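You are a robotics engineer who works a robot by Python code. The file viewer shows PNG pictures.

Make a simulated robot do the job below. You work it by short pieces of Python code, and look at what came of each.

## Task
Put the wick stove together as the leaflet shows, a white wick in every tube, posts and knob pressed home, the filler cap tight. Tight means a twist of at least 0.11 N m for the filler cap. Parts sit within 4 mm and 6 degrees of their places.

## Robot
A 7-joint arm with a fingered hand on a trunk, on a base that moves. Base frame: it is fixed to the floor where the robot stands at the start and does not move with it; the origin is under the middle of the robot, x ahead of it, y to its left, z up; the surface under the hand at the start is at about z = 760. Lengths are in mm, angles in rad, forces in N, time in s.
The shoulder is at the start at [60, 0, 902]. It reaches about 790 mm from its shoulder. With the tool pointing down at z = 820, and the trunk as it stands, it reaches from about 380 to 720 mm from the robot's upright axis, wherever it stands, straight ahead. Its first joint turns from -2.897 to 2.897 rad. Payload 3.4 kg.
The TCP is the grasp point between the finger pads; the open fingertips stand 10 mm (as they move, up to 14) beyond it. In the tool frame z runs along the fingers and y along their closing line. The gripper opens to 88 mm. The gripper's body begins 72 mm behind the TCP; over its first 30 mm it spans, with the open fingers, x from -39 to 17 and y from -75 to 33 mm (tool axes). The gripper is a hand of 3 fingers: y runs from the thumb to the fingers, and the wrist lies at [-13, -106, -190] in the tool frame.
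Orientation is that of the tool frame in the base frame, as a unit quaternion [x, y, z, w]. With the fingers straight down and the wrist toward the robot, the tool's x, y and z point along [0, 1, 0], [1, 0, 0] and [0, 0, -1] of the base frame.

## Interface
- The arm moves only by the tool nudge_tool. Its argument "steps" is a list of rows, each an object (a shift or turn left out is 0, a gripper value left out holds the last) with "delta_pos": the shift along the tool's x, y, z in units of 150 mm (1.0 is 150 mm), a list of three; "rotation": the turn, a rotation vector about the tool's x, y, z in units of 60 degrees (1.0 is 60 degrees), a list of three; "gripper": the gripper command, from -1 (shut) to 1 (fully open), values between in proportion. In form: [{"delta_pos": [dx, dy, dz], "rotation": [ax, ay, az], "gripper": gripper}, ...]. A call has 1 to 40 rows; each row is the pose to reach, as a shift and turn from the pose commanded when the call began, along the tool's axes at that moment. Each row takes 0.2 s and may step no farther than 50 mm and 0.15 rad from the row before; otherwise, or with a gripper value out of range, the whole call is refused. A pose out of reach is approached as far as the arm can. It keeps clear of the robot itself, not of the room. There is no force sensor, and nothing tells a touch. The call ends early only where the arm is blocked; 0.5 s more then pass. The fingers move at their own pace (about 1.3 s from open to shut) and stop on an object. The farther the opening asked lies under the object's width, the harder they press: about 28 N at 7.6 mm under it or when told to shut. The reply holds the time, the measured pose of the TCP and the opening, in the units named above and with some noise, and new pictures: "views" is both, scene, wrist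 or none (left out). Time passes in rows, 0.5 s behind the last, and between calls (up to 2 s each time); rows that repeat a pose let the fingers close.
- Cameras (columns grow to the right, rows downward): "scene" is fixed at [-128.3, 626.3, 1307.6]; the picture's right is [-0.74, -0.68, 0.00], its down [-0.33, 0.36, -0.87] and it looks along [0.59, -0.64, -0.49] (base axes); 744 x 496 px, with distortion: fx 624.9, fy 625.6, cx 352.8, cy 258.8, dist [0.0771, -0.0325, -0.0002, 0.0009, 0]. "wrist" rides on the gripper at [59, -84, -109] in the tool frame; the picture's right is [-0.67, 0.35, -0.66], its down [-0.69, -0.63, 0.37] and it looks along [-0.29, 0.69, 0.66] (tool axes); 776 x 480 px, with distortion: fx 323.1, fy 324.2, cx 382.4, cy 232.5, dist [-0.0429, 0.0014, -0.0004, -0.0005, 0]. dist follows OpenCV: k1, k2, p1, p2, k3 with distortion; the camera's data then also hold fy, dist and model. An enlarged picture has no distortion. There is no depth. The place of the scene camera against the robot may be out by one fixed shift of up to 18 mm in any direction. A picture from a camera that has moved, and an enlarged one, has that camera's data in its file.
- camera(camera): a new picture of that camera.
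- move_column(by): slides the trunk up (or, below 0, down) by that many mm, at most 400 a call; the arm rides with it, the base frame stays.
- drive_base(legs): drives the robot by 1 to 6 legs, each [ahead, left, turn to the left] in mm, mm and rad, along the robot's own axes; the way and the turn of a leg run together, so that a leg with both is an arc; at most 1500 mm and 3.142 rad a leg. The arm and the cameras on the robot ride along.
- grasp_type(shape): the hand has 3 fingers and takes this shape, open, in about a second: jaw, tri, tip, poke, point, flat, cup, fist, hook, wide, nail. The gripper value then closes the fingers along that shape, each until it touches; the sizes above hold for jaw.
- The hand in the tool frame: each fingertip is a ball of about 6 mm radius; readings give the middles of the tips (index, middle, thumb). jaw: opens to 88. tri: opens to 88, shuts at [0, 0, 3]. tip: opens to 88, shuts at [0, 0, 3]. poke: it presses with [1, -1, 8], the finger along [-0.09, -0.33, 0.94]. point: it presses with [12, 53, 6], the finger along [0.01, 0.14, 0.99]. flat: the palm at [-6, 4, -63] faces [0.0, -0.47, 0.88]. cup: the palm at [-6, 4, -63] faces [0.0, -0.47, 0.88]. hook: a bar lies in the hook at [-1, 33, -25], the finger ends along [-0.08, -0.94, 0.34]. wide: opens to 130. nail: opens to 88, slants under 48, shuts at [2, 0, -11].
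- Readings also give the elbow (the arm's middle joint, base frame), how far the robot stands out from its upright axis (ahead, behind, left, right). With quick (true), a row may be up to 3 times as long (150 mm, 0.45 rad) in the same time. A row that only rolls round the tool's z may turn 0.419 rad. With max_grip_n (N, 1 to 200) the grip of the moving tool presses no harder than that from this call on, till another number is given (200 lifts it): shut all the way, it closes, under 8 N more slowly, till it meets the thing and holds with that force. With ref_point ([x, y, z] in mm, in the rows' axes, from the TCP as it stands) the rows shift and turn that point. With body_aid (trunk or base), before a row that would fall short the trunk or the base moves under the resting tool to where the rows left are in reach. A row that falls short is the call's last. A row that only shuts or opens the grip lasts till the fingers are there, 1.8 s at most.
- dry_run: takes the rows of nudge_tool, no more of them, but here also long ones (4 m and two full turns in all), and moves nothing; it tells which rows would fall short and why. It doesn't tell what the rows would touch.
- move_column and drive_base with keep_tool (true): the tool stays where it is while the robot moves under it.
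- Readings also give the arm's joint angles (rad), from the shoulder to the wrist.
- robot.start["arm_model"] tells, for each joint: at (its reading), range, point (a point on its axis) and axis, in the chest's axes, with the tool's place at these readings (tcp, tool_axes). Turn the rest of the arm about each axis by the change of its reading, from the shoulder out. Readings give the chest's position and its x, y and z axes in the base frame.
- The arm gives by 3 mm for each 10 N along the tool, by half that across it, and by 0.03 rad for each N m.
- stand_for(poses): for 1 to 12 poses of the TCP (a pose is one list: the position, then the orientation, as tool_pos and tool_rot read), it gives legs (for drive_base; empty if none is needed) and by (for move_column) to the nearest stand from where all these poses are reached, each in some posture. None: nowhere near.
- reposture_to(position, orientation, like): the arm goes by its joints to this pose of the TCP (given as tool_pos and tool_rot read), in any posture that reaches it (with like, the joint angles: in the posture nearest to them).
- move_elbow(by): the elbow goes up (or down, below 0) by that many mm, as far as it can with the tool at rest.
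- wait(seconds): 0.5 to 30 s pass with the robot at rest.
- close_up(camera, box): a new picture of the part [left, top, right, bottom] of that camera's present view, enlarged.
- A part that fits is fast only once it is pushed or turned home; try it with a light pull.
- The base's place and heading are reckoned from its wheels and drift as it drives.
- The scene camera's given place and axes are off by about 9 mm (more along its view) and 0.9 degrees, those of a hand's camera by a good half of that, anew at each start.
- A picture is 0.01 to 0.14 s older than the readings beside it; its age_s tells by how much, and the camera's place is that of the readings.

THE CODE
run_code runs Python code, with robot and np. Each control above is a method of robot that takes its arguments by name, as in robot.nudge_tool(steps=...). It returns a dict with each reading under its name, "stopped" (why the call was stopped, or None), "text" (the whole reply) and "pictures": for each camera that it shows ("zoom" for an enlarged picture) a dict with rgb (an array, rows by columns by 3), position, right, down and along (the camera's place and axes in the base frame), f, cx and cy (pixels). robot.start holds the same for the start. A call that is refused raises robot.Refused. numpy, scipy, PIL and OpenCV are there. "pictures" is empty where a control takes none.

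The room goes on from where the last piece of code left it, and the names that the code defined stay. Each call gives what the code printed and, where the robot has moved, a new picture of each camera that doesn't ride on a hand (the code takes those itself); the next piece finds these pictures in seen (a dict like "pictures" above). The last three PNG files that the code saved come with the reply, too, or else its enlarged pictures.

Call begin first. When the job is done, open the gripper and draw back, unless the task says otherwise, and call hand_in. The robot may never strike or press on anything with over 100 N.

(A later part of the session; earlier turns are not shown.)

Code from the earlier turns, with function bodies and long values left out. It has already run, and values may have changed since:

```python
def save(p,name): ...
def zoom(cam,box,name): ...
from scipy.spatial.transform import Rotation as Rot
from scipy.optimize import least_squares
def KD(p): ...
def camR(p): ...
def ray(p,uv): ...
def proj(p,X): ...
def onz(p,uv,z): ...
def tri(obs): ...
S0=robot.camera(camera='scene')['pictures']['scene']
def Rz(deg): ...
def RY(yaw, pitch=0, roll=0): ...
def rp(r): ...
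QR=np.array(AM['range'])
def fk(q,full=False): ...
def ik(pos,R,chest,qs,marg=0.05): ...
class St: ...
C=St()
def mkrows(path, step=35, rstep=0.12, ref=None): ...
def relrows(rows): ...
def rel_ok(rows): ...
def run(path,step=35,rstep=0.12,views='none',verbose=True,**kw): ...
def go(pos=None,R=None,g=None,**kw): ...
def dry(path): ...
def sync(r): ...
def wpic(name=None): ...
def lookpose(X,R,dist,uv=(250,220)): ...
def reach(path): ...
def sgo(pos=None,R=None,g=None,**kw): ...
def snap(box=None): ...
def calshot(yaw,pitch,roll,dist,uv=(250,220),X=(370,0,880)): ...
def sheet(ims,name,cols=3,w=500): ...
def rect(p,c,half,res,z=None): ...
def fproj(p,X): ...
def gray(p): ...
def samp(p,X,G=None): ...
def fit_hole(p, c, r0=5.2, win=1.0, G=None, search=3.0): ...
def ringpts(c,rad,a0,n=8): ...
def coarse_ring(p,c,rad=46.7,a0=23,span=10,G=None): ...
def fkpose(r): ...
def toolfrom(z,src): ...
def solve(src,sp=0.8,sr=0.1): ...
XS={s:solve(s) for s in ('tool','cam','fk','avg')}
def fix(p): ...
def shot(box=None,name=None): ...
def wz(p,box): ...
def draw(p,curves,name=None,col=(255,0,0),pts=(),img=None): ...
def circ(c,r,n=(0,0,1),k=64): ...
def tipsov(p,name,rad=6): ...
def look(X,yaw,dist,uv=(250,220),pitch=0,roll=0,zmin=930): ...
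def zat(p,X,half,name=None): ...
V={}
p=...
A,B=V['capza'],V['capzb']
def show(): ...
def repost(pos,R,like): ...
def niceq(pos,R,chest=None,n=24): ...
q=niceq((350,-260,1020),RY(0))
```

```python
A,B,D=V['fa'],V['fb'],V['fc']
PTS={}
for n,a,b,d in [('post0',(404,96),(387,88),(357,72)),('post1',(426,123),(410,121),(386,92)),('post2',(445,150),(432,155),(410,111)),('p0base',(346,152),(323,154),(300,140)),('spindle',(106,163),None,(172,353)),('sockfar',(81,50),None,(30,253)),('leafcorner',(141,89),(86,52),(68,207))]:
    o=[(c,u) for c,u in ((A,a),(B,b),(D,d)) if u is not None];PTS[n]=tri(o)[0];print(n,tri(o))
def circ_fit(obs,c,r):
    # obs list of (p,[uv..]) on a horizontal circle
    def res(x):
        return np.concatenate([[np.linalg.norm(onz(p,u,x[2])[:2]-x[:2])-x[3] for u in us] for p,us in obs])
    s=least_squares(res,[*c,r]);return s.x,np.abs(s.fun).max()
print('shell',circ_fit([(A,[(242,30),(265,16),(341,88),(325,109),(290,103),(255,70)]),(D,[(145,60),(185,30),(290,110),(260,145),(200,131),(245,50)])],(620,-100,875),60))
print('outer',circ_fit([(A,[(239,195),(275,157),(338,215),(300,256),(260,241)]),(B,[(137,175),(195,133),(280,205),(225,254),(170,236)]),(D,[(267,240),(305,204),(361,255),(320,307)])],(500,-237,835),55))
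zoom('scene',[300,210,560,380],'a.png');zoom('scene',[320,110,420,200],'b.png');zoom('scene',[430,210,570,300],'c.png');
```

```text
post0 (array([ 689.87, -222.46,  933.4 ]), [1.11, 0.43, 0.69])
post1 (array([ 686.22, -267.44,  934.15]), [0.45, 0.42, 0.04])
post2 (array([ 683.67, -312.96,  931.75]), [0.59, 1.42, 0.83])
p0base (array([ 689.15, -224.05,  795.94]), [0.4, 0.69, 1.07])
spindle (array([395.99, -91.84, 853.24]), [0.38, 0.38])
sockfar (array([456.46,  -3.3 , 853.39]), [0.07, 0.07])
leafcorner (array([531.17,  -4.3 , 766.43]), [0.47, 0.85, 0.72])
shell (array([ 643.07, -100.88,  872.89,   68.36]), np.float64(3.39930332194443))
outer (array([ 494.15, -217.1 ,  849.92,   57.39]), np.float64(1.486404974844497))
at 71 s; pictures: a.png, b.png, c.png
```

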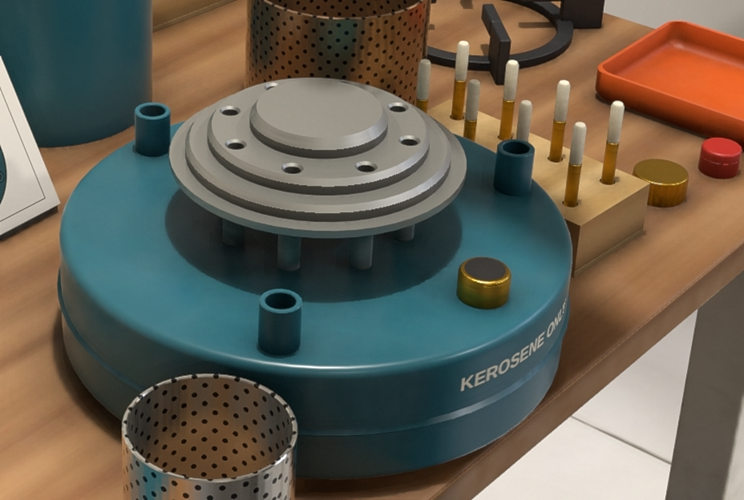

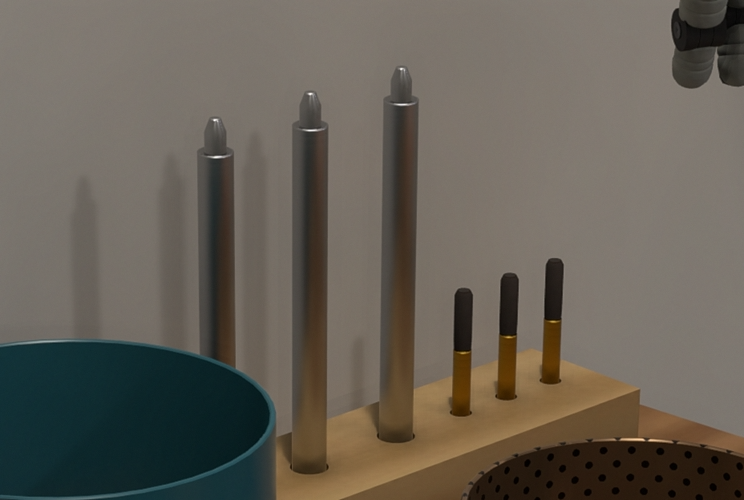

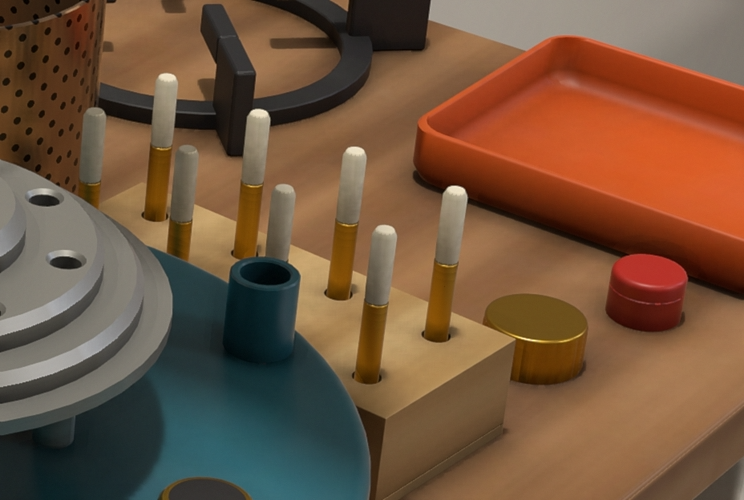

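```python
Za=robot.close_up(camera='scene',box=[300,210,560,380])['pictures']['zoom']
Zb=robot.close_up(camera='scene',box=[320,110,420,200])['pictures']['zoom']
Zc=robot.close_up(camera='scene',box=[430,210,570,300])['pictures']['zoom']
xa=XS['avg'];BC=np.array([xa[11],xa[12],xa[6]]);RR=xa[7];BA=xa[13]
H=ringpts(BC,RR,BA);print(H, fproj(Za,H))
SC=[(Za,H[0],(230,110)),(Za,H[1],(235,145)),(Za,H[2],(292,168)),(Za,H[3],(366,167)),(Za,H[4],(410,141)),(Za,H[5],(397,107)),(Za,PTS['sockfar'],(153,108)),
(Zb,PTS['post0'],(216,120)),(Zb,PTS['post1'],(310,94)),(Zb,PTS['post2'],(401,69)),
(Zc,(281.96,-258.99,774.27),(536,317)),(Zc,(269.55,-310.1,775.05),(648,272)),(Zc,(287.26,-162.73,841.42),(384,233)),(Zc,(284.74,-198.41,842.09),(454,194)),(Zc,(286.93,-162.75,793.32),(367,376)),(Zc,(284.55,-198.98,793.36),(437,335)),(Zc,(265.66,-212.73,793.92),(515,340)),(Zc,(270.97,-146.2,792.33),(386,418))]
SP0=S0['position'].copy();SR0=camR(S0)
def sfix(p,x=None):
    x=SX if x is None else x
    q=dict(p);q['position']=SP0+x[:3];q['right'],q['down'],q['along']=(Rot.from_rotvec(x[3:6]).as_matrix()@SR0).T;return q
def res(x): return np.r_[np.concatenate([(fproj(sfix(p,x),np.array(X,float))[0]-u)/p['f']*1000 for p,X,u in SC]),x[:3]/20]
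s=least_squares(res,np.zeros(6),x_scale='jac',loss='soft_l1');SX=s.x;print(SX[:3],np.degrees(SX[3:]));print(s.fun[:-3].reshape(-1,2).T)
def sz(X,half,name=None):
    s=sfix(S0);u=fproj(s,np.array(X,float))[0];h=625*half/np.linalg.norm(np.array(X)-s['position']);w=h*1.5
    x0=np.clip(u[0]-w,0,744-2*w);y0=np.clip(u[1]-h,0,496-2*h)
    z=sfix(robot.close_up(camera='scene',box=[int(x0),int(y0),int(x0+2*w),int(y0+2*h)])['pictures']['zoom'])
    if name:save(z,name)
    return z
Z=sfix(Za)
for n,u,z in [('sock far',(153,108),853.4),('sock r',(515,146),853.4),('sock n',(280,298),853.4),('filler',(485,268),845)]:
    X=onz(Z,u,z);print(n,X,np.linalg.norm((X-BC)[:2]),np.degrees(np.arctan2(*(X-BC)[1::-1])))
X=PTS['spindle'];print(np.linalg.norm((X-BC)[:2]),np.degrees(np.arctan2(*(X-BC)[1::-1])))
```

```text
[[386.56  14.83 885.05]
 [361.73  39.41 885.05]
 [326.79  39.24 885.05]
 [302.21  14.42 885.05]
 [302.38 -20.52 885.05]
 [327.2  -45.11 885.05]
 [362.14 -44.94 885.05]
 [386.73 -20.11 885.05]] [[218.35  99.32]
 [224.18 133.01]
 [280.6  157.02]
 [354.   155.24]
 [397.04 128.91]
 [385.43  95.49]
 [330.01  74.25]
 [262.4   75.76]]
[-1.14  0.01  3.44] [-0.1  -0.14  0.48]
[[ 0.18  0.53  0.08 -0.31 -0.78  0.1   0.05 -0.2   0.17 -0.14 -0.3   0.07  0.18  0.53  0.    0.06  0.24 -0.61]
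 [ 0.15 -0.51  0.21 -0.08 -0.23  0.    0.55 -0.04 -0.84  0.57  0.55  0.07  0.37 -0.3   0.05 -0.32 -0.9   0.48]]
sock far [457.27  -4.1  853.4 ] 112.80680355844552 -0.6377617329300589
sock r [ 290.45 -101.55  853.4 ] 112.51887378570932 -118.69088338432054
sock n [290.4   90.89 853.4 ] 108.21268454059238 119.97706070598915
filler [243.16  -4.51 845.  ] 101.3151011381813 -179.05668459101753
102.83503971362745 -59.9297082641718
at 71 s; pictures: 164_zoom.png, 165_zoom.png, 166_zoom.png
```

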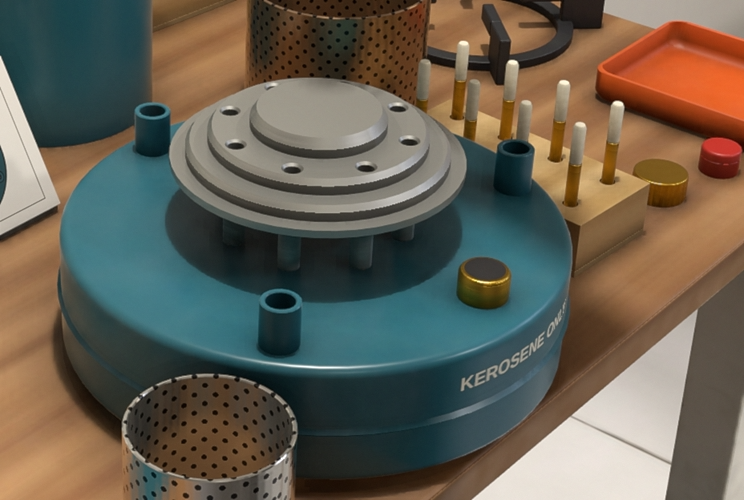

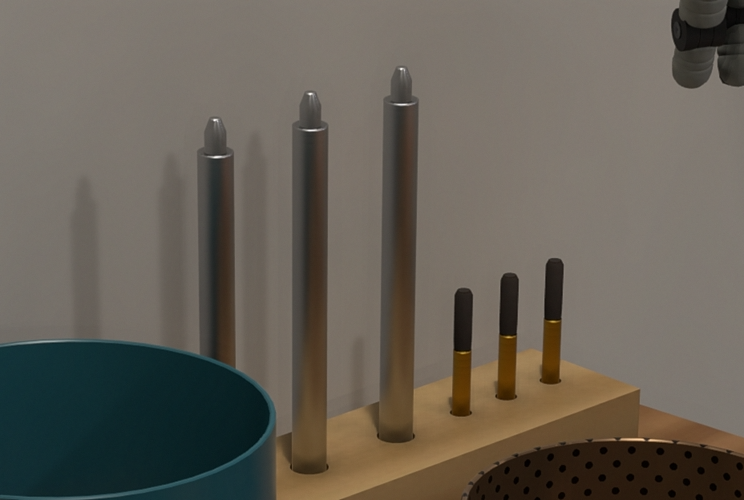

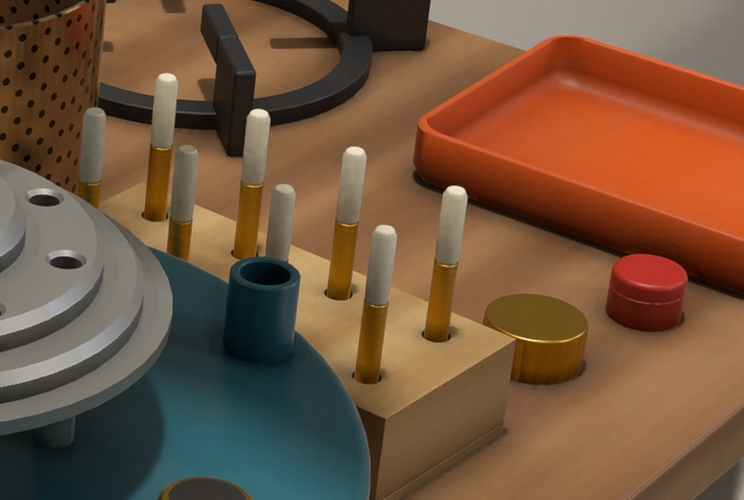

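```python
def find_burner(z,c=None,a0=None,verbose=True,skip=()):
    c=BC if c is None else c;a0=BA if a0 is None else a0
    G=gray(z);H=coarse_ring(z,c,RR,a0,span=6,G=G);obs=[]
    for k in range(8):
        if k in skip:continue
        f=fit_hole(z,H[k],r0=5.25,G=G,search=1.5)
        if f is None or f[2]>0.08 or abs(f[1]-5.25)>0.2:continue
        obs.append((k,fproj(z,f[0])[0]))
    if len(obs)<3:print('few holes',len(obs));return None
    def res(x): 
        Hh=ringpts(x[:3],RR,x[3]);return np.r_[np.concatenate([fproj(z,Hh[k])[0]-u for k,u in obs]),(x[2]-885.05)*0.3]
    s=least_squares(res,[*H.mean(0),a0],loss='soft_l1',f_scale=.5)
    if verbose:print('burner',s.x,'n',len(obs),'rms',np.sqrt((s.fun**2).mean()).round(2))
    return s.x
FIL=np.array([243,-4,845.]);SPI=PTS['spindle']
TK=[]
for yaw,X,uv in ((-30,(300,0,860),(250,230)),(25,(300,0,860),(250,230)),(55,(330,-30,860),(230,250))):
    p=look(X,yaw,240,uv=uv,zmin=925)
    if p is None:continue
    d={'p':p,'b':zat(p,BC,60),'f':zat(p,FIL,22),'s':zat(p,SPI,22)}
    for k,a in enumerate((0,120,240)):d[k]=zat(p,ringpts((BC[0],BC[1],853),111,a)[0],22)
    d['B']=find_burner(d['b']);TK.append(d)
sheet([d[k]['rgb'] for k in ('f','s') for d in TK],'a.png',3,520)
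sheet([d[k]['rgb'] for k in (0,1,2) for d in TK],'b.png',3,520)
```

```text
t 72.7 pos [237.  -31.2 955.8] err [-0.05 -1.07 -1.01] rerr [ 0.02 -0.26  0.1 ] w 82.9 q [-0.23 -0.41 -0.15  2.52 -0.76  0.61  1.13] elb [-146.  -20. 1272.] chest 1022.7
burner [343.78  -2.73 884.49  22.84] n 8 rms 0.06
t 75.3 pos [289.1 -67.8 956.2] err [ 0.53  1.05 -0.61] rerr [-0.06 -0.1   0.07] w 82.9 q [-1.18 -0.63 -1.35  2.2  -0.37  0.59 -0.48] elb [-100. -150. 1236.] chest 1022.7
burner [344.26  -2.93 884.43  22.74] n 8 rms 0.07
t 77.4 pos [364.5 -83.  964. ] err [ 0.92 -0.9  -1.61] rerr [0.14 0.07 0.2 ] w 82.9 q [-1.77 -0.96 -1.67  1.62 -0.45  1.04 -0.95] elb [   6. -204. 1166.] chest 1022.7
burner [345.    -3.48 884.54  22.73] n 8 rms 0.08
at 78 s; pictures: scene, a.png, b.png
```

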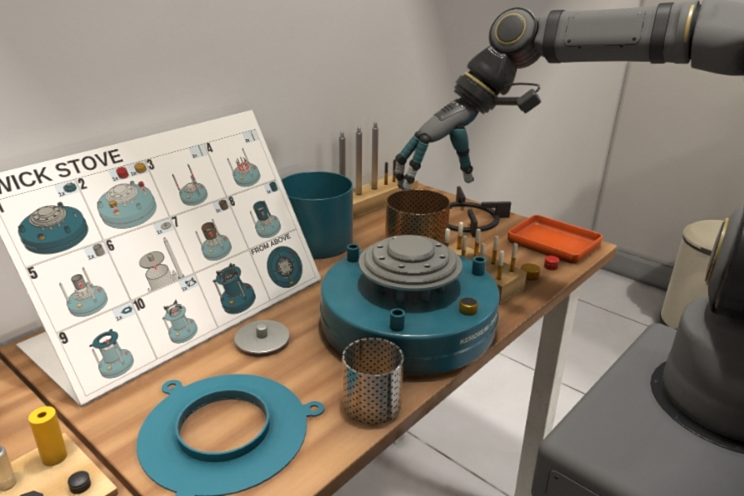

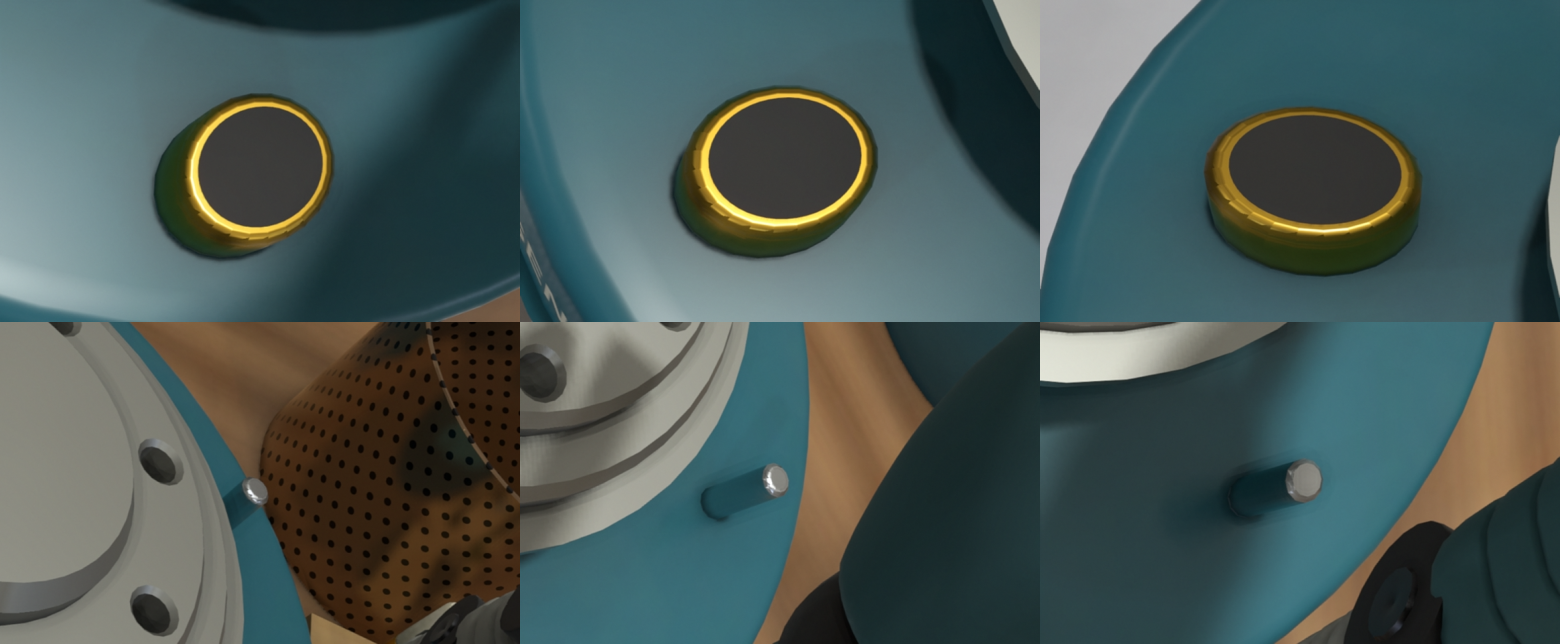

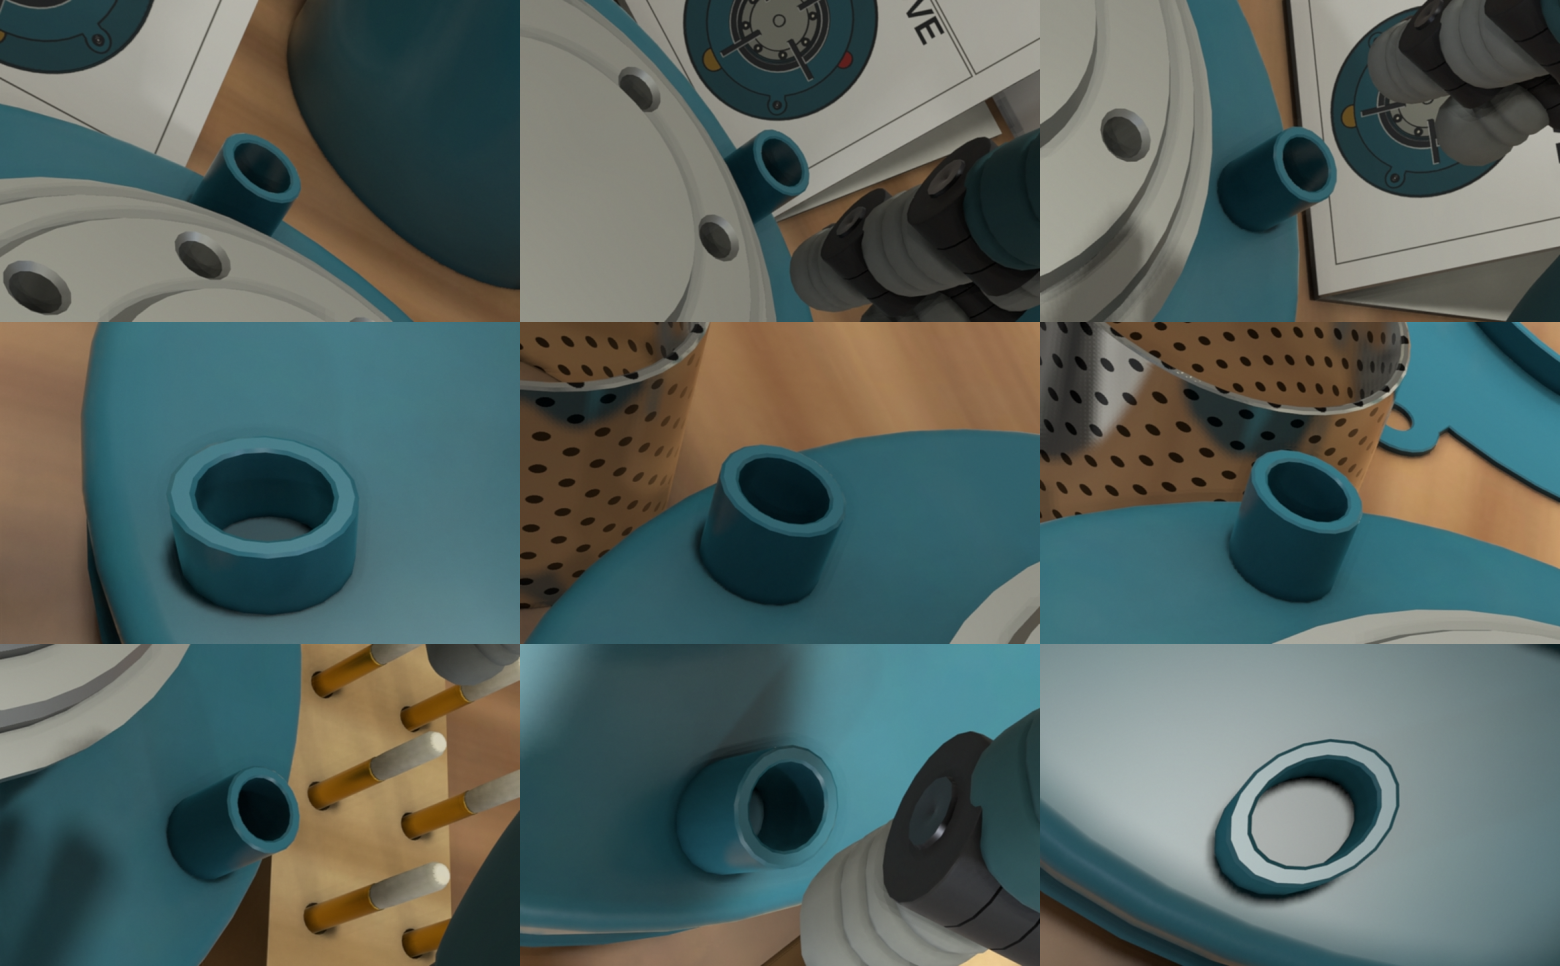

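```python
BC=np.array([344.4,-3.0,884.6]);BA=22.77
def shifted(z,B):
    q=dict(z);q['position']=z['position']+BC-B[:3];return q
k_=776/520
def px(u,i,row):return ((u[0]-520*i+.5)*k_-.5,(u[1]-322*row+.5)*481/322-.5)
def T3(key,us,row): return tri([(shifted(TK[i][key],TK[i]['B']),px(u,i,row)) for i,u in enumerate(us) if u is not None])
def pol(X):
    d=X-BC;return 'r %.2f ang %.2f'%(np.linalg.norm(d[:2]),np.degrees(np.arctan2(d[1],d[0]))-BA+22.5)
for n,key,us,row in [('spindle top','s',[(256,491),(776,481),(1304,481)],1),('spindle base','s',[None,(715,503),(1247,498)],1),('s0',0,[(262,168),(780,164),(1305,165)],0),('s1',1,[(264,493),(784,490),(1307,491)],1),('s2',2,[(262,810),(787,806),(1316,811)],2),('s2 base',2,[None,None,(1301,824),],2)][:-1]:
    X,e=T3(key,us,row);print(n,X,e,pol(X));PTS[n]=X
ob=[(shifted(TK[i]['f'],TK[i]['B']),[px(u,i,0) for u in us]) for i,us in enumerate([[(198,168),(261,106),(323,162),(260,228)],[(709,160),(786,96),(862,156),(783,218)],[(1229,166),(1312,114),(1402,174),(1320,224)]])]
x,e=circ_fit(ob,FIL,10);print('filler dark',x,e,pol(x[:3]));FIL=x[:3]
z=shifted(TK[2]['f'],TK[2]['B']);draw(z,[circ(FIL-[0,0,h],r) for h,r in ((0,x[3]),(2,13),(14,13))],'a.png')
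z=shifted(TK[1][1],TK[1]['B']);draw(z,[circ(PTS['s1']-[0,0,h],r) for h,r in ((0,7),(0,10),(22,10))],'b.png')
Z=sfix(Zc)
for n,a,b,zz in (('cap',(485,317),(588,317),774),('knob',(610,275),(687,277),774),('wick',(370,245),(397,245),838),('wick shaft',(360,330),(386,332),810)):
    print(n,np.linalg.norm(onz(Z,a,zz)-onz(Z,b,zz)))
Z=sfix(Zb);print('post',np.linalg.norm(onz(Z,(293,125),920)-onz(Z,(328,125),920)),np.linalg.norm(onz(Z,(299,110),926)-onz(Z,(321,110),926)))
print('spindle',np.linalg.norm(onz(TK[2]['s'],px((1285,481),2,1),853)-onz(TK[2]['s'],px((1322,481),2,1),853)))
```

```text
spindle top [395.43 -90.86 852.7 ] [0.07, 0.12, 0.15] r 101.61 ang -60.12
spindle base [395.66 -90.98 830.21] [0.04, 0.04] r 101.82 ang -60.04
s0 [456.27  -2.67 852.22] [0.14, 0.28, 0.16] r 111.87 ang -0.10
s1 [288.53  93.27 852.92] [0.22, 0.05, 0.17] r 111.30 ang 119.86
s2 [289.24 -99.63 852.78] [0.18, 0.21, 0.13] r 111.27 ang -119.99
filler dark [243.19  -3.57 844.85   9.73] 0.3481455652810457 r 101.21 ang -179.95
cap 32.83155421612021
knob 24.74494218724531
wick 7.87528663559438
wick shaft 7.530671137100604
post 12.520780250017827 7.843400298566682
spindle 7.732668211183753
at 78 s; pictures: a.png, b.png
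```

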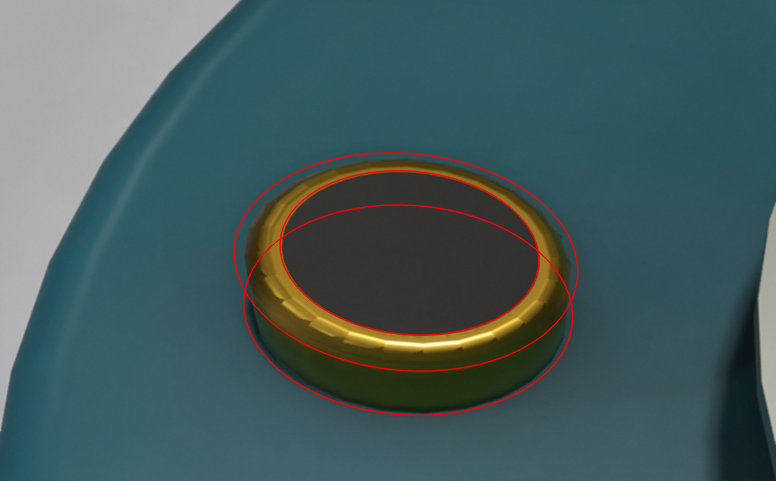

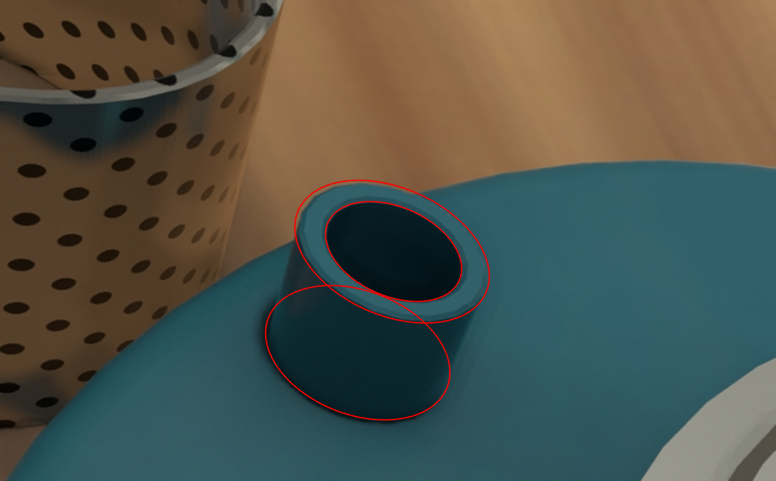

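```python
Z=sz(BC-[0,0,8],58,'a.png')
def rz_fit(obs):
    def res(x): return np.concatenate([[np.linalg.norm(onz(p,u,x[1])[:2]-BC[:2])-x[0] for u in us] for p,us in obs])
    s=least_squares(res,[60,875]);return s.x,np.abs(s.fun).max()
z=shifted(TK[1]['b'],TK[1]['B'])
cs=[circ([BC[0],BC[1],zz],r) for r,zz in ((32.5,894.5),(35,884.6),(54,884.6),(56,876.6),(64.5,876.6),(67,868.6),(76.5,868.6))]
draw(Z,cs,'b.png');draw(z,cs,'c.png');
```

```text
at 78 s; pictures: a.png, b.png, c.png
```

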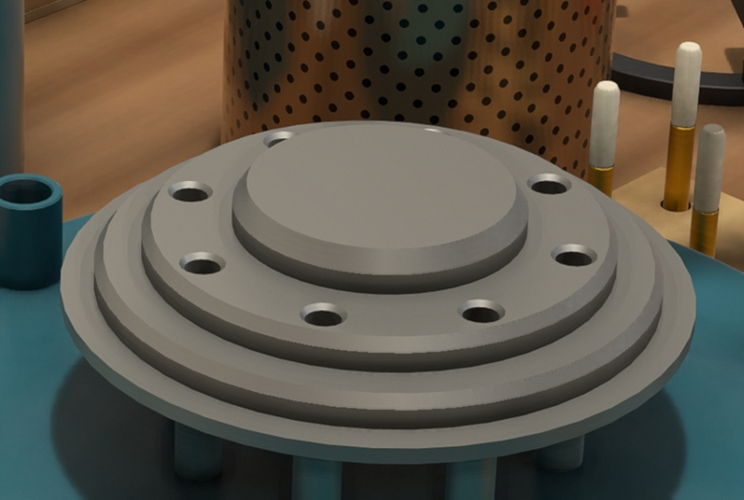

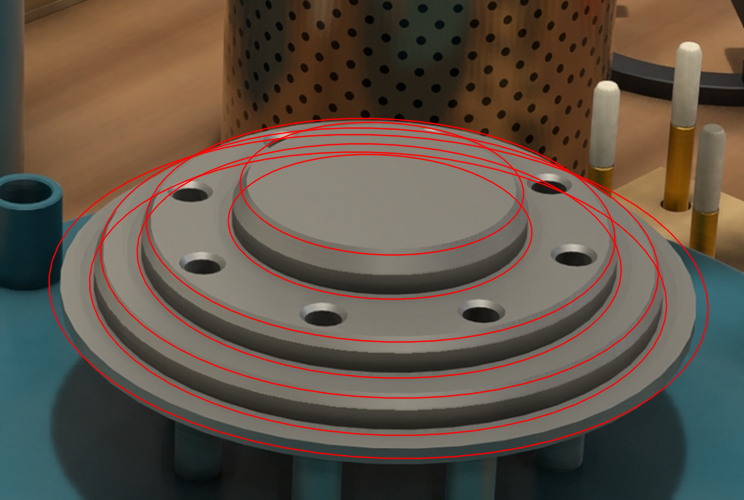

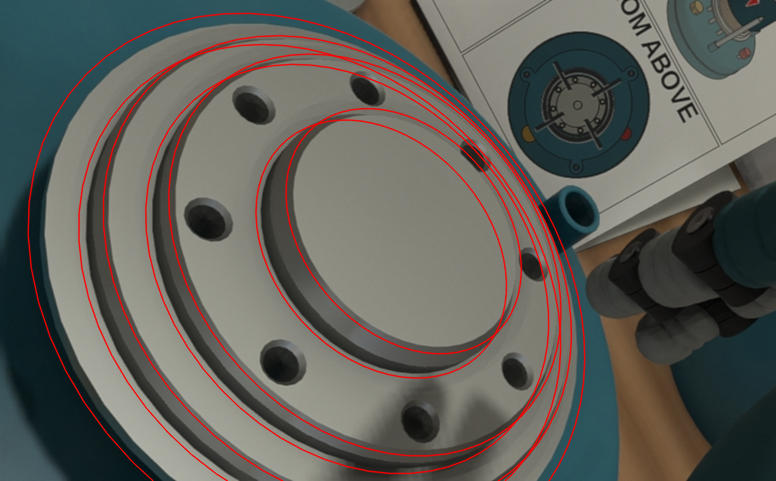

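```python
def gw(w): return float(np.clip(w/44-1,-1,1))
def stove(r,a,z,B=None):
    B=np.r_[BC,BA] if B is None else B
    t=np.radians(a+B[3]-22.5);return np.array([B[0]+r*np.cos(t),B[1]+r*np.sin(t),z+B[2]-884.6])
KN=np.array([269.55,-310.1,775.05]);CAP=np.array([281.96,-258.99,774.27])
for u in ((570,108),(636,345),(552,135),(770,330)):print(onz(V['capzb'],u,775))
sgo(C.pos+[0,0,40]);q=niceq((290,-300,960),RY(0));print(q);repost((290,-300,960),RY(0),q)
sgo(KN+[0,0,45],RY(0),g=gw(42))
p=shot(name='a.png');z=zat(p,KN,30);draw(z,[circ(KN,12),circ(KN-[0,0,14.5],12)],'b.png');print(p['r']['fingertips'],p['T'])
```

```text
[ 380.63 -352.91  775.  ]
[ 238.8  -338.77  775.  ]
[ 361.83 -333.74  775.  ]
[ 230.32 -447.18  775.  ]
t 78.8 pos [ 363.3  -83.5 1004.5] err [-0.28 -1.4  -1.11] rerr [ 0.07 -0.14 -0.02] w 82.9 q [-1.77 -0.92 -1.62  1.54 -0.41  1.13 -0.93] elb [   2. -197. 1177.] chest 1022.7
[ 0.92  0.31  0.05  1.74  0.7   0.78 -1.31]
t 83.0 pos [ 288.7 -301.3  960.4] err [-1.3 -1.3  0.4] rerr [-0.24 -0.08  0.  ] w 82.9 q [ 0.88  0.31  0.    1.73  0.71  0.79 -1.32] elb [  -3.  -88. 1258.] chest 1022.7
t 84.6 pos [ 269.4 -311.4  817.3] err [-0.15 -1.3  -2.75] rerr [-0.08  0.08  0.08] w 39.6 q [ 1.07  0.59  0.16  1.85  0.98  0.52 -1.78] elb [  14. -151. 1218.] chest 1022.4
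[[6.7, 25.8, 4.0], [-6.9, 26.5, 3.3], [-0.6, -26.3, 1.9]] [ 269.58 -311.91  818.38]
at 85 s; pictures: scene, a.png, b.png
```

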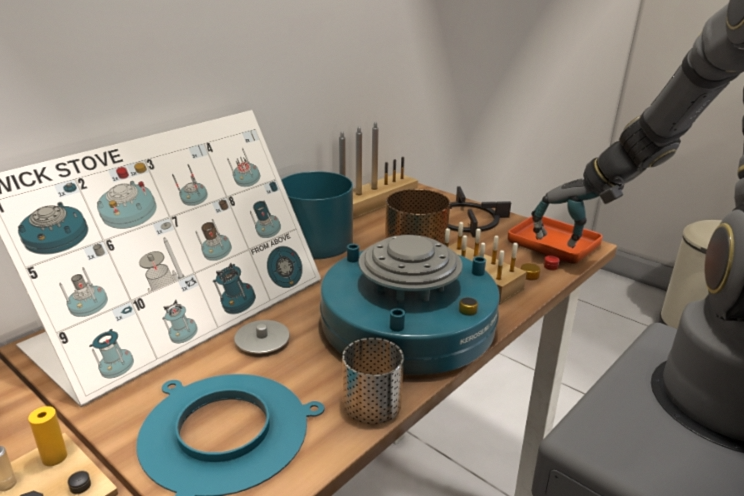

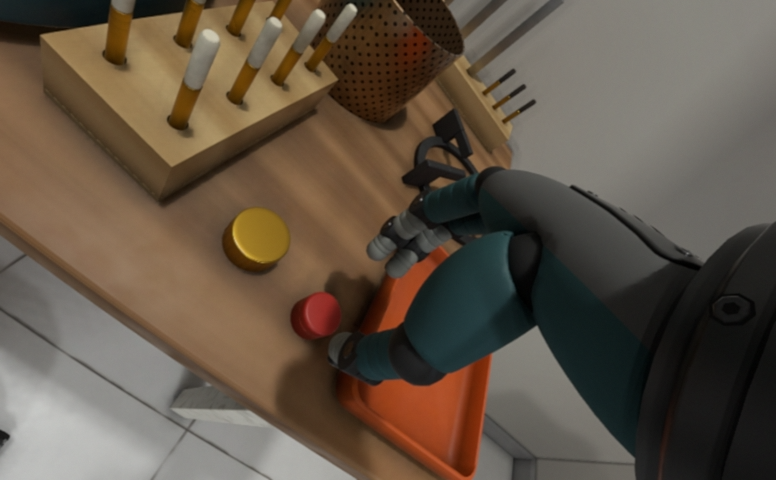

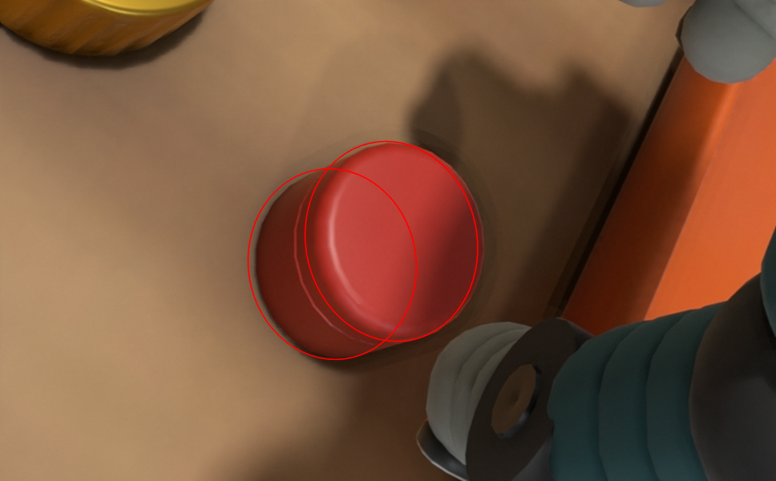

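```python
X,e=tri([(z,(402,241)),(sfix(Zc),(648,272)),(V['capza'],(506,429)),(V['capzb'],(571,297))]);print(X,e)
X=onz(z,(402,241),X[2]);print(X);KN=X
def fine(tgt,R=None,tol=0.5,it=3,axes=(1,1,1),verbose=True):
    tgt=np.array(tgt,float)
    for i in range(it+1):
        p=shot();e=(tgt-p['T'])*np.array(axes)
        if np.abs(e).max()<tol or i==it:break
        go(C.pos+e*(1 if i==0 else 0.7),verbose=False)
    if verbose:print('fine',i,'T',p['T'],'e',e,'off',p['T']-C.pos,'tilt',np.degrees(Rot.from_matrix(p['TR']@C.R.T).as_rotvec()))
    return p
def down(dz,step=10,**kw): return go(C.pos-[0,0,dz],step=step,**kw)
p=fine([KN[0],KN[1],790]);down(17.5);p=fine([KN[0],KN[1],772.5])
zat(p,KN,30,'a.png');sz(KN+[0,0,10],35,'b.png');
```

```text
[ 269.76 -310.53  774.87] [0.62, 0.06, 0.35, 0.57]
[ 270.   -311.18  774.87]
fine 3 T [ 272.68 -311.07  790.12] e [-2.68 -0.11 -0.12] off [ 1.61 -1.73 -0.63] tilt [-0.05 -0.01  0.04]
t 89.6 pos [ 271.8 -310.3  772.3] err [ 0.73 -0.96 -0.95] rerr [-0.08  0.08  0.08] w 40.3 q [ 1.12  0.73  0.23  1.82  1.06  0.43 -1.94] elb [  20. -175. 1197.] chest 1022.4
fine 1 T [ 270.37 -310.87  772.42] e [-0.37 -0.31  0.08] off [ 0.83 -0.8  -1.21] tilt [-0.05  0.03  0.05]
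at 91 s; pictures: scene, a.png, b.png
```

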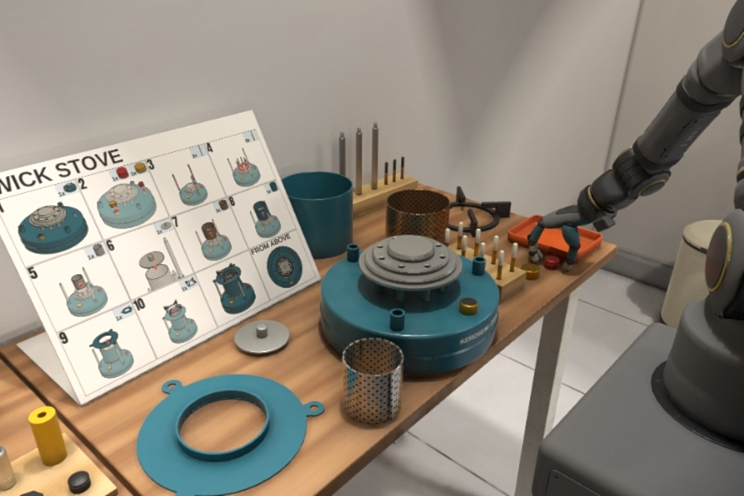

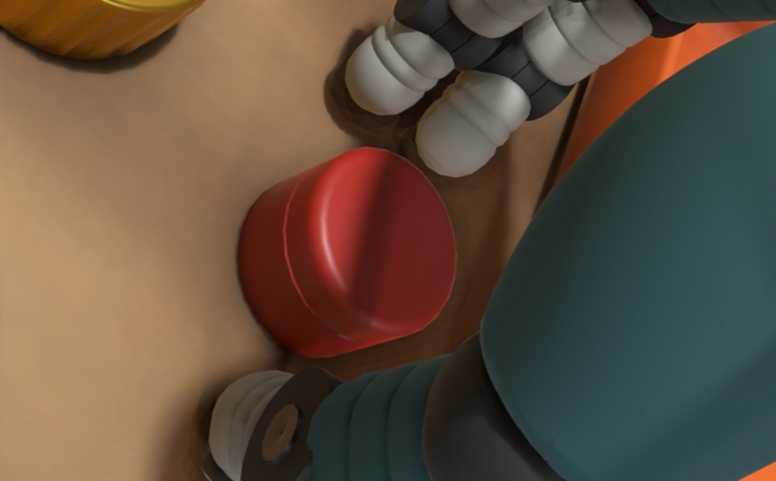

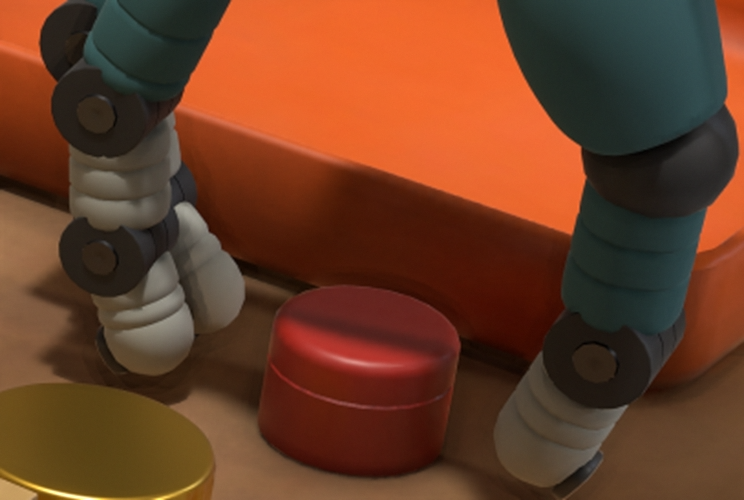

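```python
def grip(g,n=None,hold=2):
    kw={} if n is None else {'max_grip_n':n}
    r=run([(C.pos,C.R,g)]*hold,verbose=False,**kw);print('grip w',r['width'],r['fingertips']);return r
grip(-1,20)
go(C.pos+[0,0,30],step=10)
p=shot();print(p['r']['width'],p['r']['fingertips'],p['T'])
z=zat(p,p['T'],25,'a.png');Z=sz(p['T'],28,'b.png')
```

```text
grip w 15.2 [[6.9, 9.7, 2.8], [-8.0, 12.1, 3.5], [-0.8, -16.4, 1.7]]
t 94.4 pos [ 270.1 -310.9  802.4] err [ 0.56 -0.84 -1.23] rerr [-0.08  0.08  0.08] w 12.4 q [ 1.09  0.63  0.18  1.84  1.    0.49 -1.83] elb [  15. -156. 1214.] chest 1022.4
12.2 [[8.2, 9.6, 3.5], [-5.9, 12.1, 3.7], [-0.8, -17.4, 2.2]] [ 269.97 -311.58  803.87]
at 95 s; pictures: scene, a.png, b.png
```

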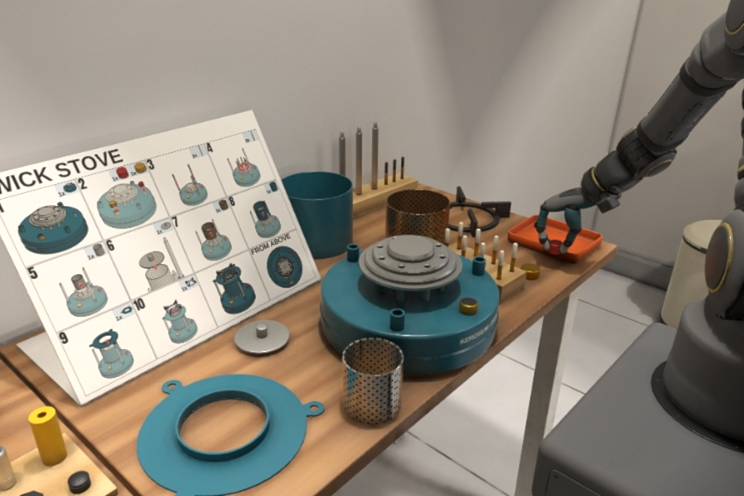

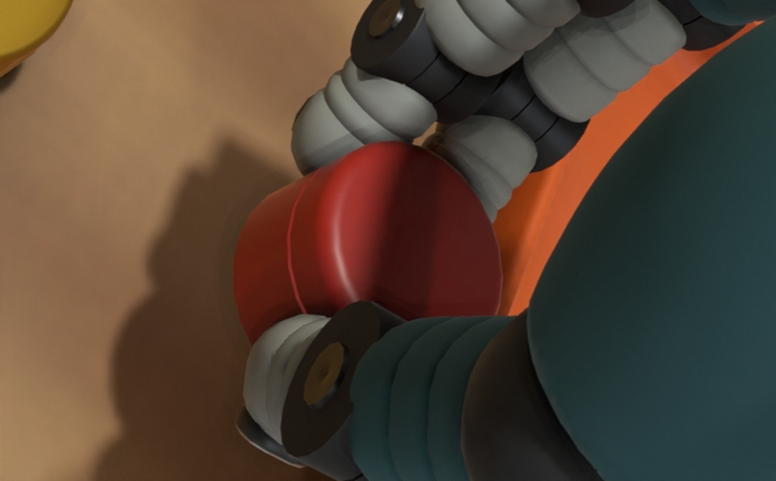

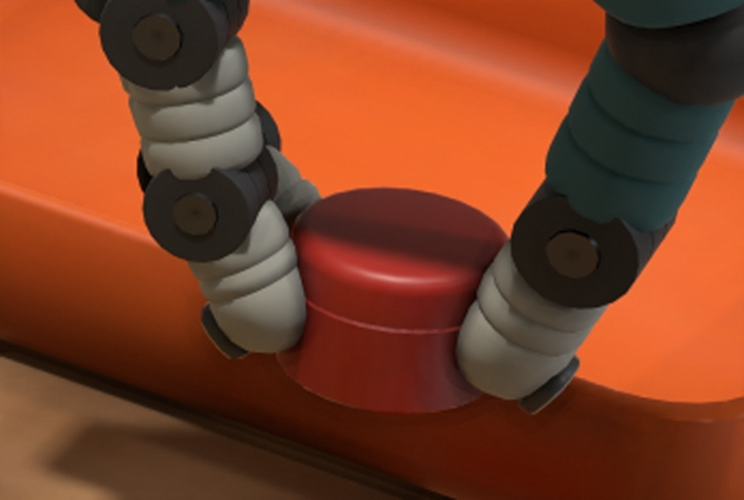

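```python
def axis_of(x): 
    a=np.array([x[3],x[4],1.]);return a/np.linalg.norm(a)
def fitcyl(obs,c0,extra=None,tiltsd=0.1,verbose=True,a0=(0,0),prior=None):
    # obs: (cam,'c',h,r,uvs): circle h below the top centre ; (cam,'s',0,r,uvs): side line ; (cam,'p',h,0,uvs) axis point
    extra=extra or {};names=list(extra)
    def val(v,x): return x[5+names.index(v)] if isinstance(v,str) else v
    def res(x):
        a=axis_of(x);out=[]
        for p,k,h,r,us in obs:
            h=val(h,x);r=val(r,x);c=x[:3]-a*h
            for u in us:
                o,d=ray(p,u)
                if k=='s':
                    n=np.cross(d,a);n/=np.linalg.norm(n);out.append(abs((c-o)@n)-r)
                elif k=='m':
                    n=np.cross(d,a);n/=np.linalg.norm(n);out.append((c-o)@n)
                elif k=='p':
                    e=(c-o)-d*((c-o)@d);out+=list(e)
                else:
                    X=o+d*((c-o)@a)/(d@a);v=X-c;rad=np.linalg.norm(v);t=np.cross(a,v/rad);n=np.cross(d,t);n/=np.linalg.norm(n)
                    out.append((rad-r)*abs(n@v/rad))
        pr=[] if prior is None else prior(x)
        return np.r_[np.array(out)/0.15,(x[3:5]-a0)/tiltsd,pr]
    s=least_squares(res,np.r_[c0,a0,[extra[n] for n in names]],loss='soft_l1',x_scale='jac');x=s.x
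    if verbose:print('top',x[:3],'tilt deg',np.degrees(x[3:5]),dict(zip(names,x[5:].round(2))),'rms mm %.2f max %.2f'%(np.sqrt(np.mean(s.fun**2))*.15,np.abs(s.fun).max()*.15))
    return x[:3],axis_of(x),x[5:]
def cylcurves(p,c,a,prof):
    cs=[circ(c-a*h,r,a) for h,r in prof]
    return cs
c,a,ex=fitcyl([(z,'c',0.7,11.5,[(388,141),(501,275),(470,180)]),(z,'c','g','r',[(304,180),(288,235),(302,312)]),(z,'c','b','r',[(234,265),(252,210),(250,340)]),(z,'s',0,'r',[(330,167)]),
 (Z,'c',0.7,11.5,[(395,188),(330,198),(490,218)]),(Z,'c','g','r',[(310,303),(385,332),(458,328)]),(Z,'c','b','r',[(283,372),(380,411),(470,402)])],p['T']+[0,0,3],{'g':6,'b':15,'r':12})
prof=[(0.7,11.5),(ex[0],ex[2]),(ex[1],ex[2])]
draw(z,cylcurves(z,c,a,prof),'a.png',(0,255,0));draw(Z,cylcurves(Z,c,a,prof),'b.png',(0,255,0))
print('in tool',p['TR'].T@(c-p['T']),p['TR'].T@a)
```

```text
top [ 269.14 -313.05  807.58] tilt deg [0.22 0.9 ] {'g': np.float64(7.05), 'b': np.float64(17.11), 'r': np.float64(11.44)} rms mm 0.28 max 0.85
in tool [-1.47 -0.84 -3.7 ] [ 0.01  0.   -1.  ]
at 95 s; pictures: a.png, b.png
```

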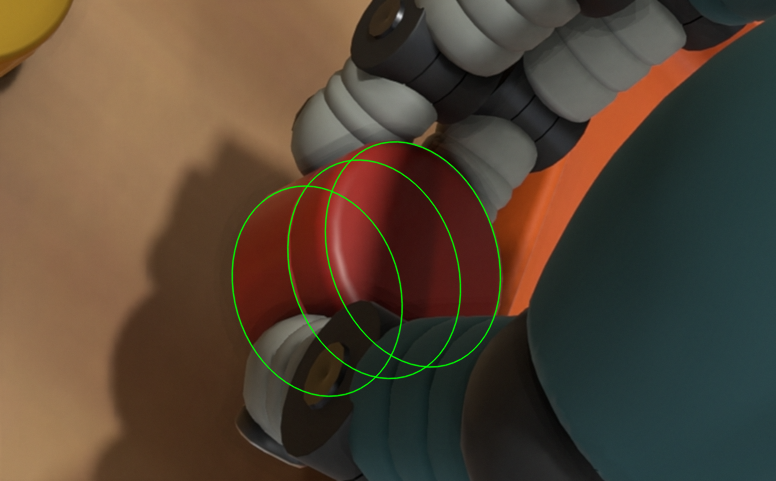

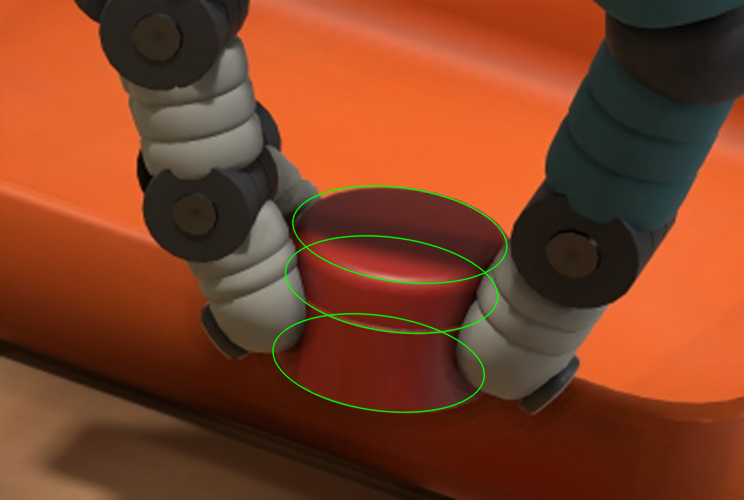

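```python
KOFF=np.array([-1.4,-0.9,12.5])
sgo([270,-310,935])
SPI=stove(101.7,-60.1,852.8);R=RY(30)
sgo(SPI-R@KOFF+[0,0,60],R)
p=shot();b=find_burner(zat(p,BC,60))
sgo(SPI-R@KOFF+[0,0,14],R,step=15)
p=fine(SPI-R@KOFF+[0,0,12])
z=zat(p,SPI+[0,0,10],25);Z=sz(SPI+[0,0,20],30)
def ovl(cams,curves,names,col=(0,255,0),pts=()):
    for c_,n in zip(cams,names):draw(c_,curves,n,col,pts)
kb=p['T']+p['TR']@KOFF
ovl([z,Z],[circ(SPI,3.7),circ(kb,11.3),circ(kb+[0,0,15.5],11.3)],['a.png','b.png']);print(p['r']['fingertips'])
```

```text
t 96.3 pos [ 270.6 -308.7  935.3] err [0.6 1.3 0.3] rerr [-0.16  0.    0.08] w 11.7 q [ 0.98  0.33  0.05  1.79  0.75  0.75 -1.43] elb [  -6.  -96. 1255.] chest 1022.4
t 98.5 pos [397.3 -88.5 924.4] err [ 1.71  0.76 -0.9 ] rerr [ 0.2  -0.11 -0.  ] w 13.2 q [ 0.6   0.41  0.27  1.73  0.64  0.69 -1.33] elb [  41.  -70. 1248.] chest 1022.4
burner [345.4   -3.27 884.38  22.75] n 8 rms 0.12
t 100.3 pos [396.2 -89.2 878.2] err [ 0.61  0.06 -1.1 ] rerr [ 0.3  -0.17  0.1 ] w 12.1 q [ 0.63  0.5   0.3   1.77  0.69  0.58 -1.45] elb [  61.  -86. 1234.] chest 1022.4
fine 3 T [395.87 -88.68 877.97] e [-0.28 -0.58 -0.67] off [ 1.02 -0.32  0.42] tilt [ 0.27 -0.13  0.09]
[[8.7, 8.3, 3.5], [-8.2, 11.5, 3.7], [-1.3, -16.2, 2.0]]
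at 104 s; pictures: scene, a.png, b.png
```

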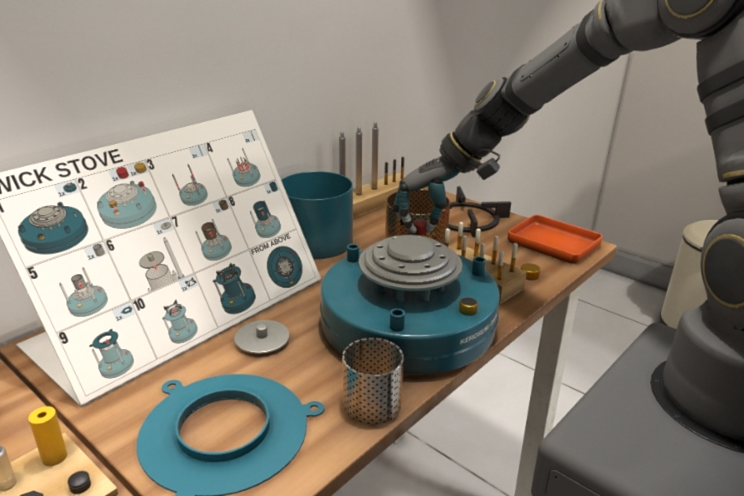

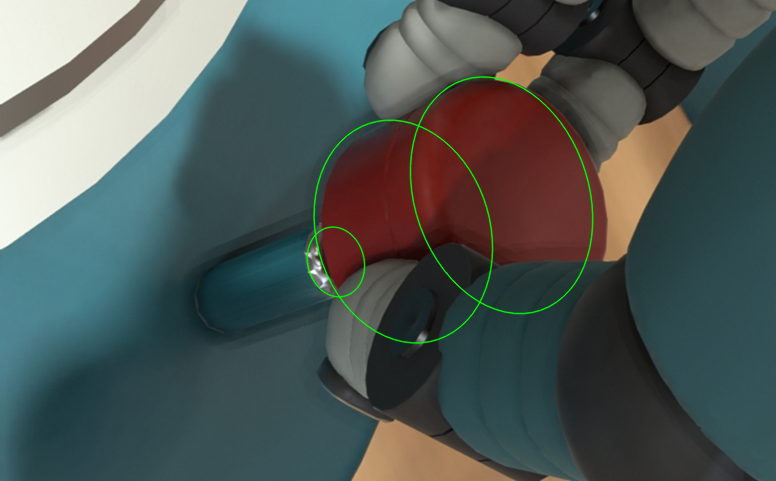

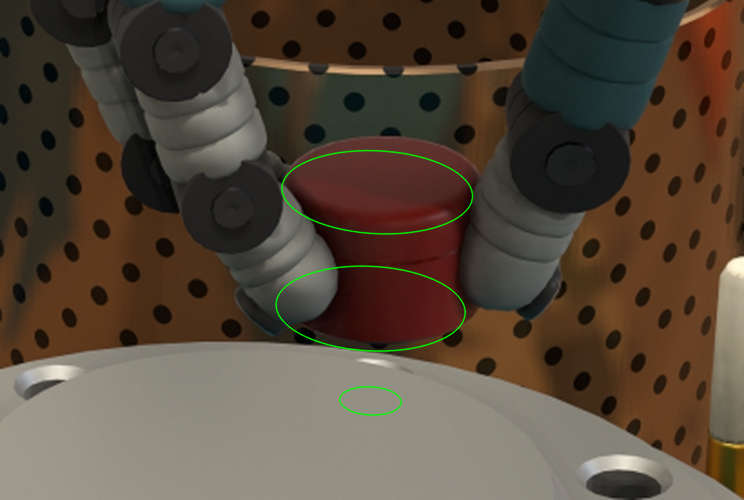

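```python
save(z,'a.png');save(Z,'b.png')
c,a,ex=fitcyl([(z,'c',0.7,11.2,[(490,79),(606,230),(570,130)]),(z,'c','g',11.3,[(402,128),(386,180),(397,243)]),(z,'c','b',11.3,[(321,215),(335,162),(333,280)]),
 (Z,'c',0.7,11.2,[(380,137),(305,150),(460,158)]),(Z,'c','g',11.3,[(395,262),(455,252)]),(Z,'c','b',11.3,[(310,334),(380,345),(440,335)])],p['T']+[0,0,3],{'g':7,'b':17})
print('in tool',p['TR'].T@(c-p['T']),p['TR'].T@a,'bottom',c-a*ex[1],'spindle',SPI)
```

```text
top [396.08 -90.92 883.14] tilt deg [0.83 0.9 ] {'g': np.float64(6.53), 'b': np.float64(17.31)} rms mm 0.17 max 0.54
in tool [-2.03 -0.92 -5.19] [ 0.01  0.02 -1.  ] bottom [395.82 -91.19 865.84] spindle [395.51 -90.92 852.8 ]
at 104 s; pictures: a.png, b.png
```

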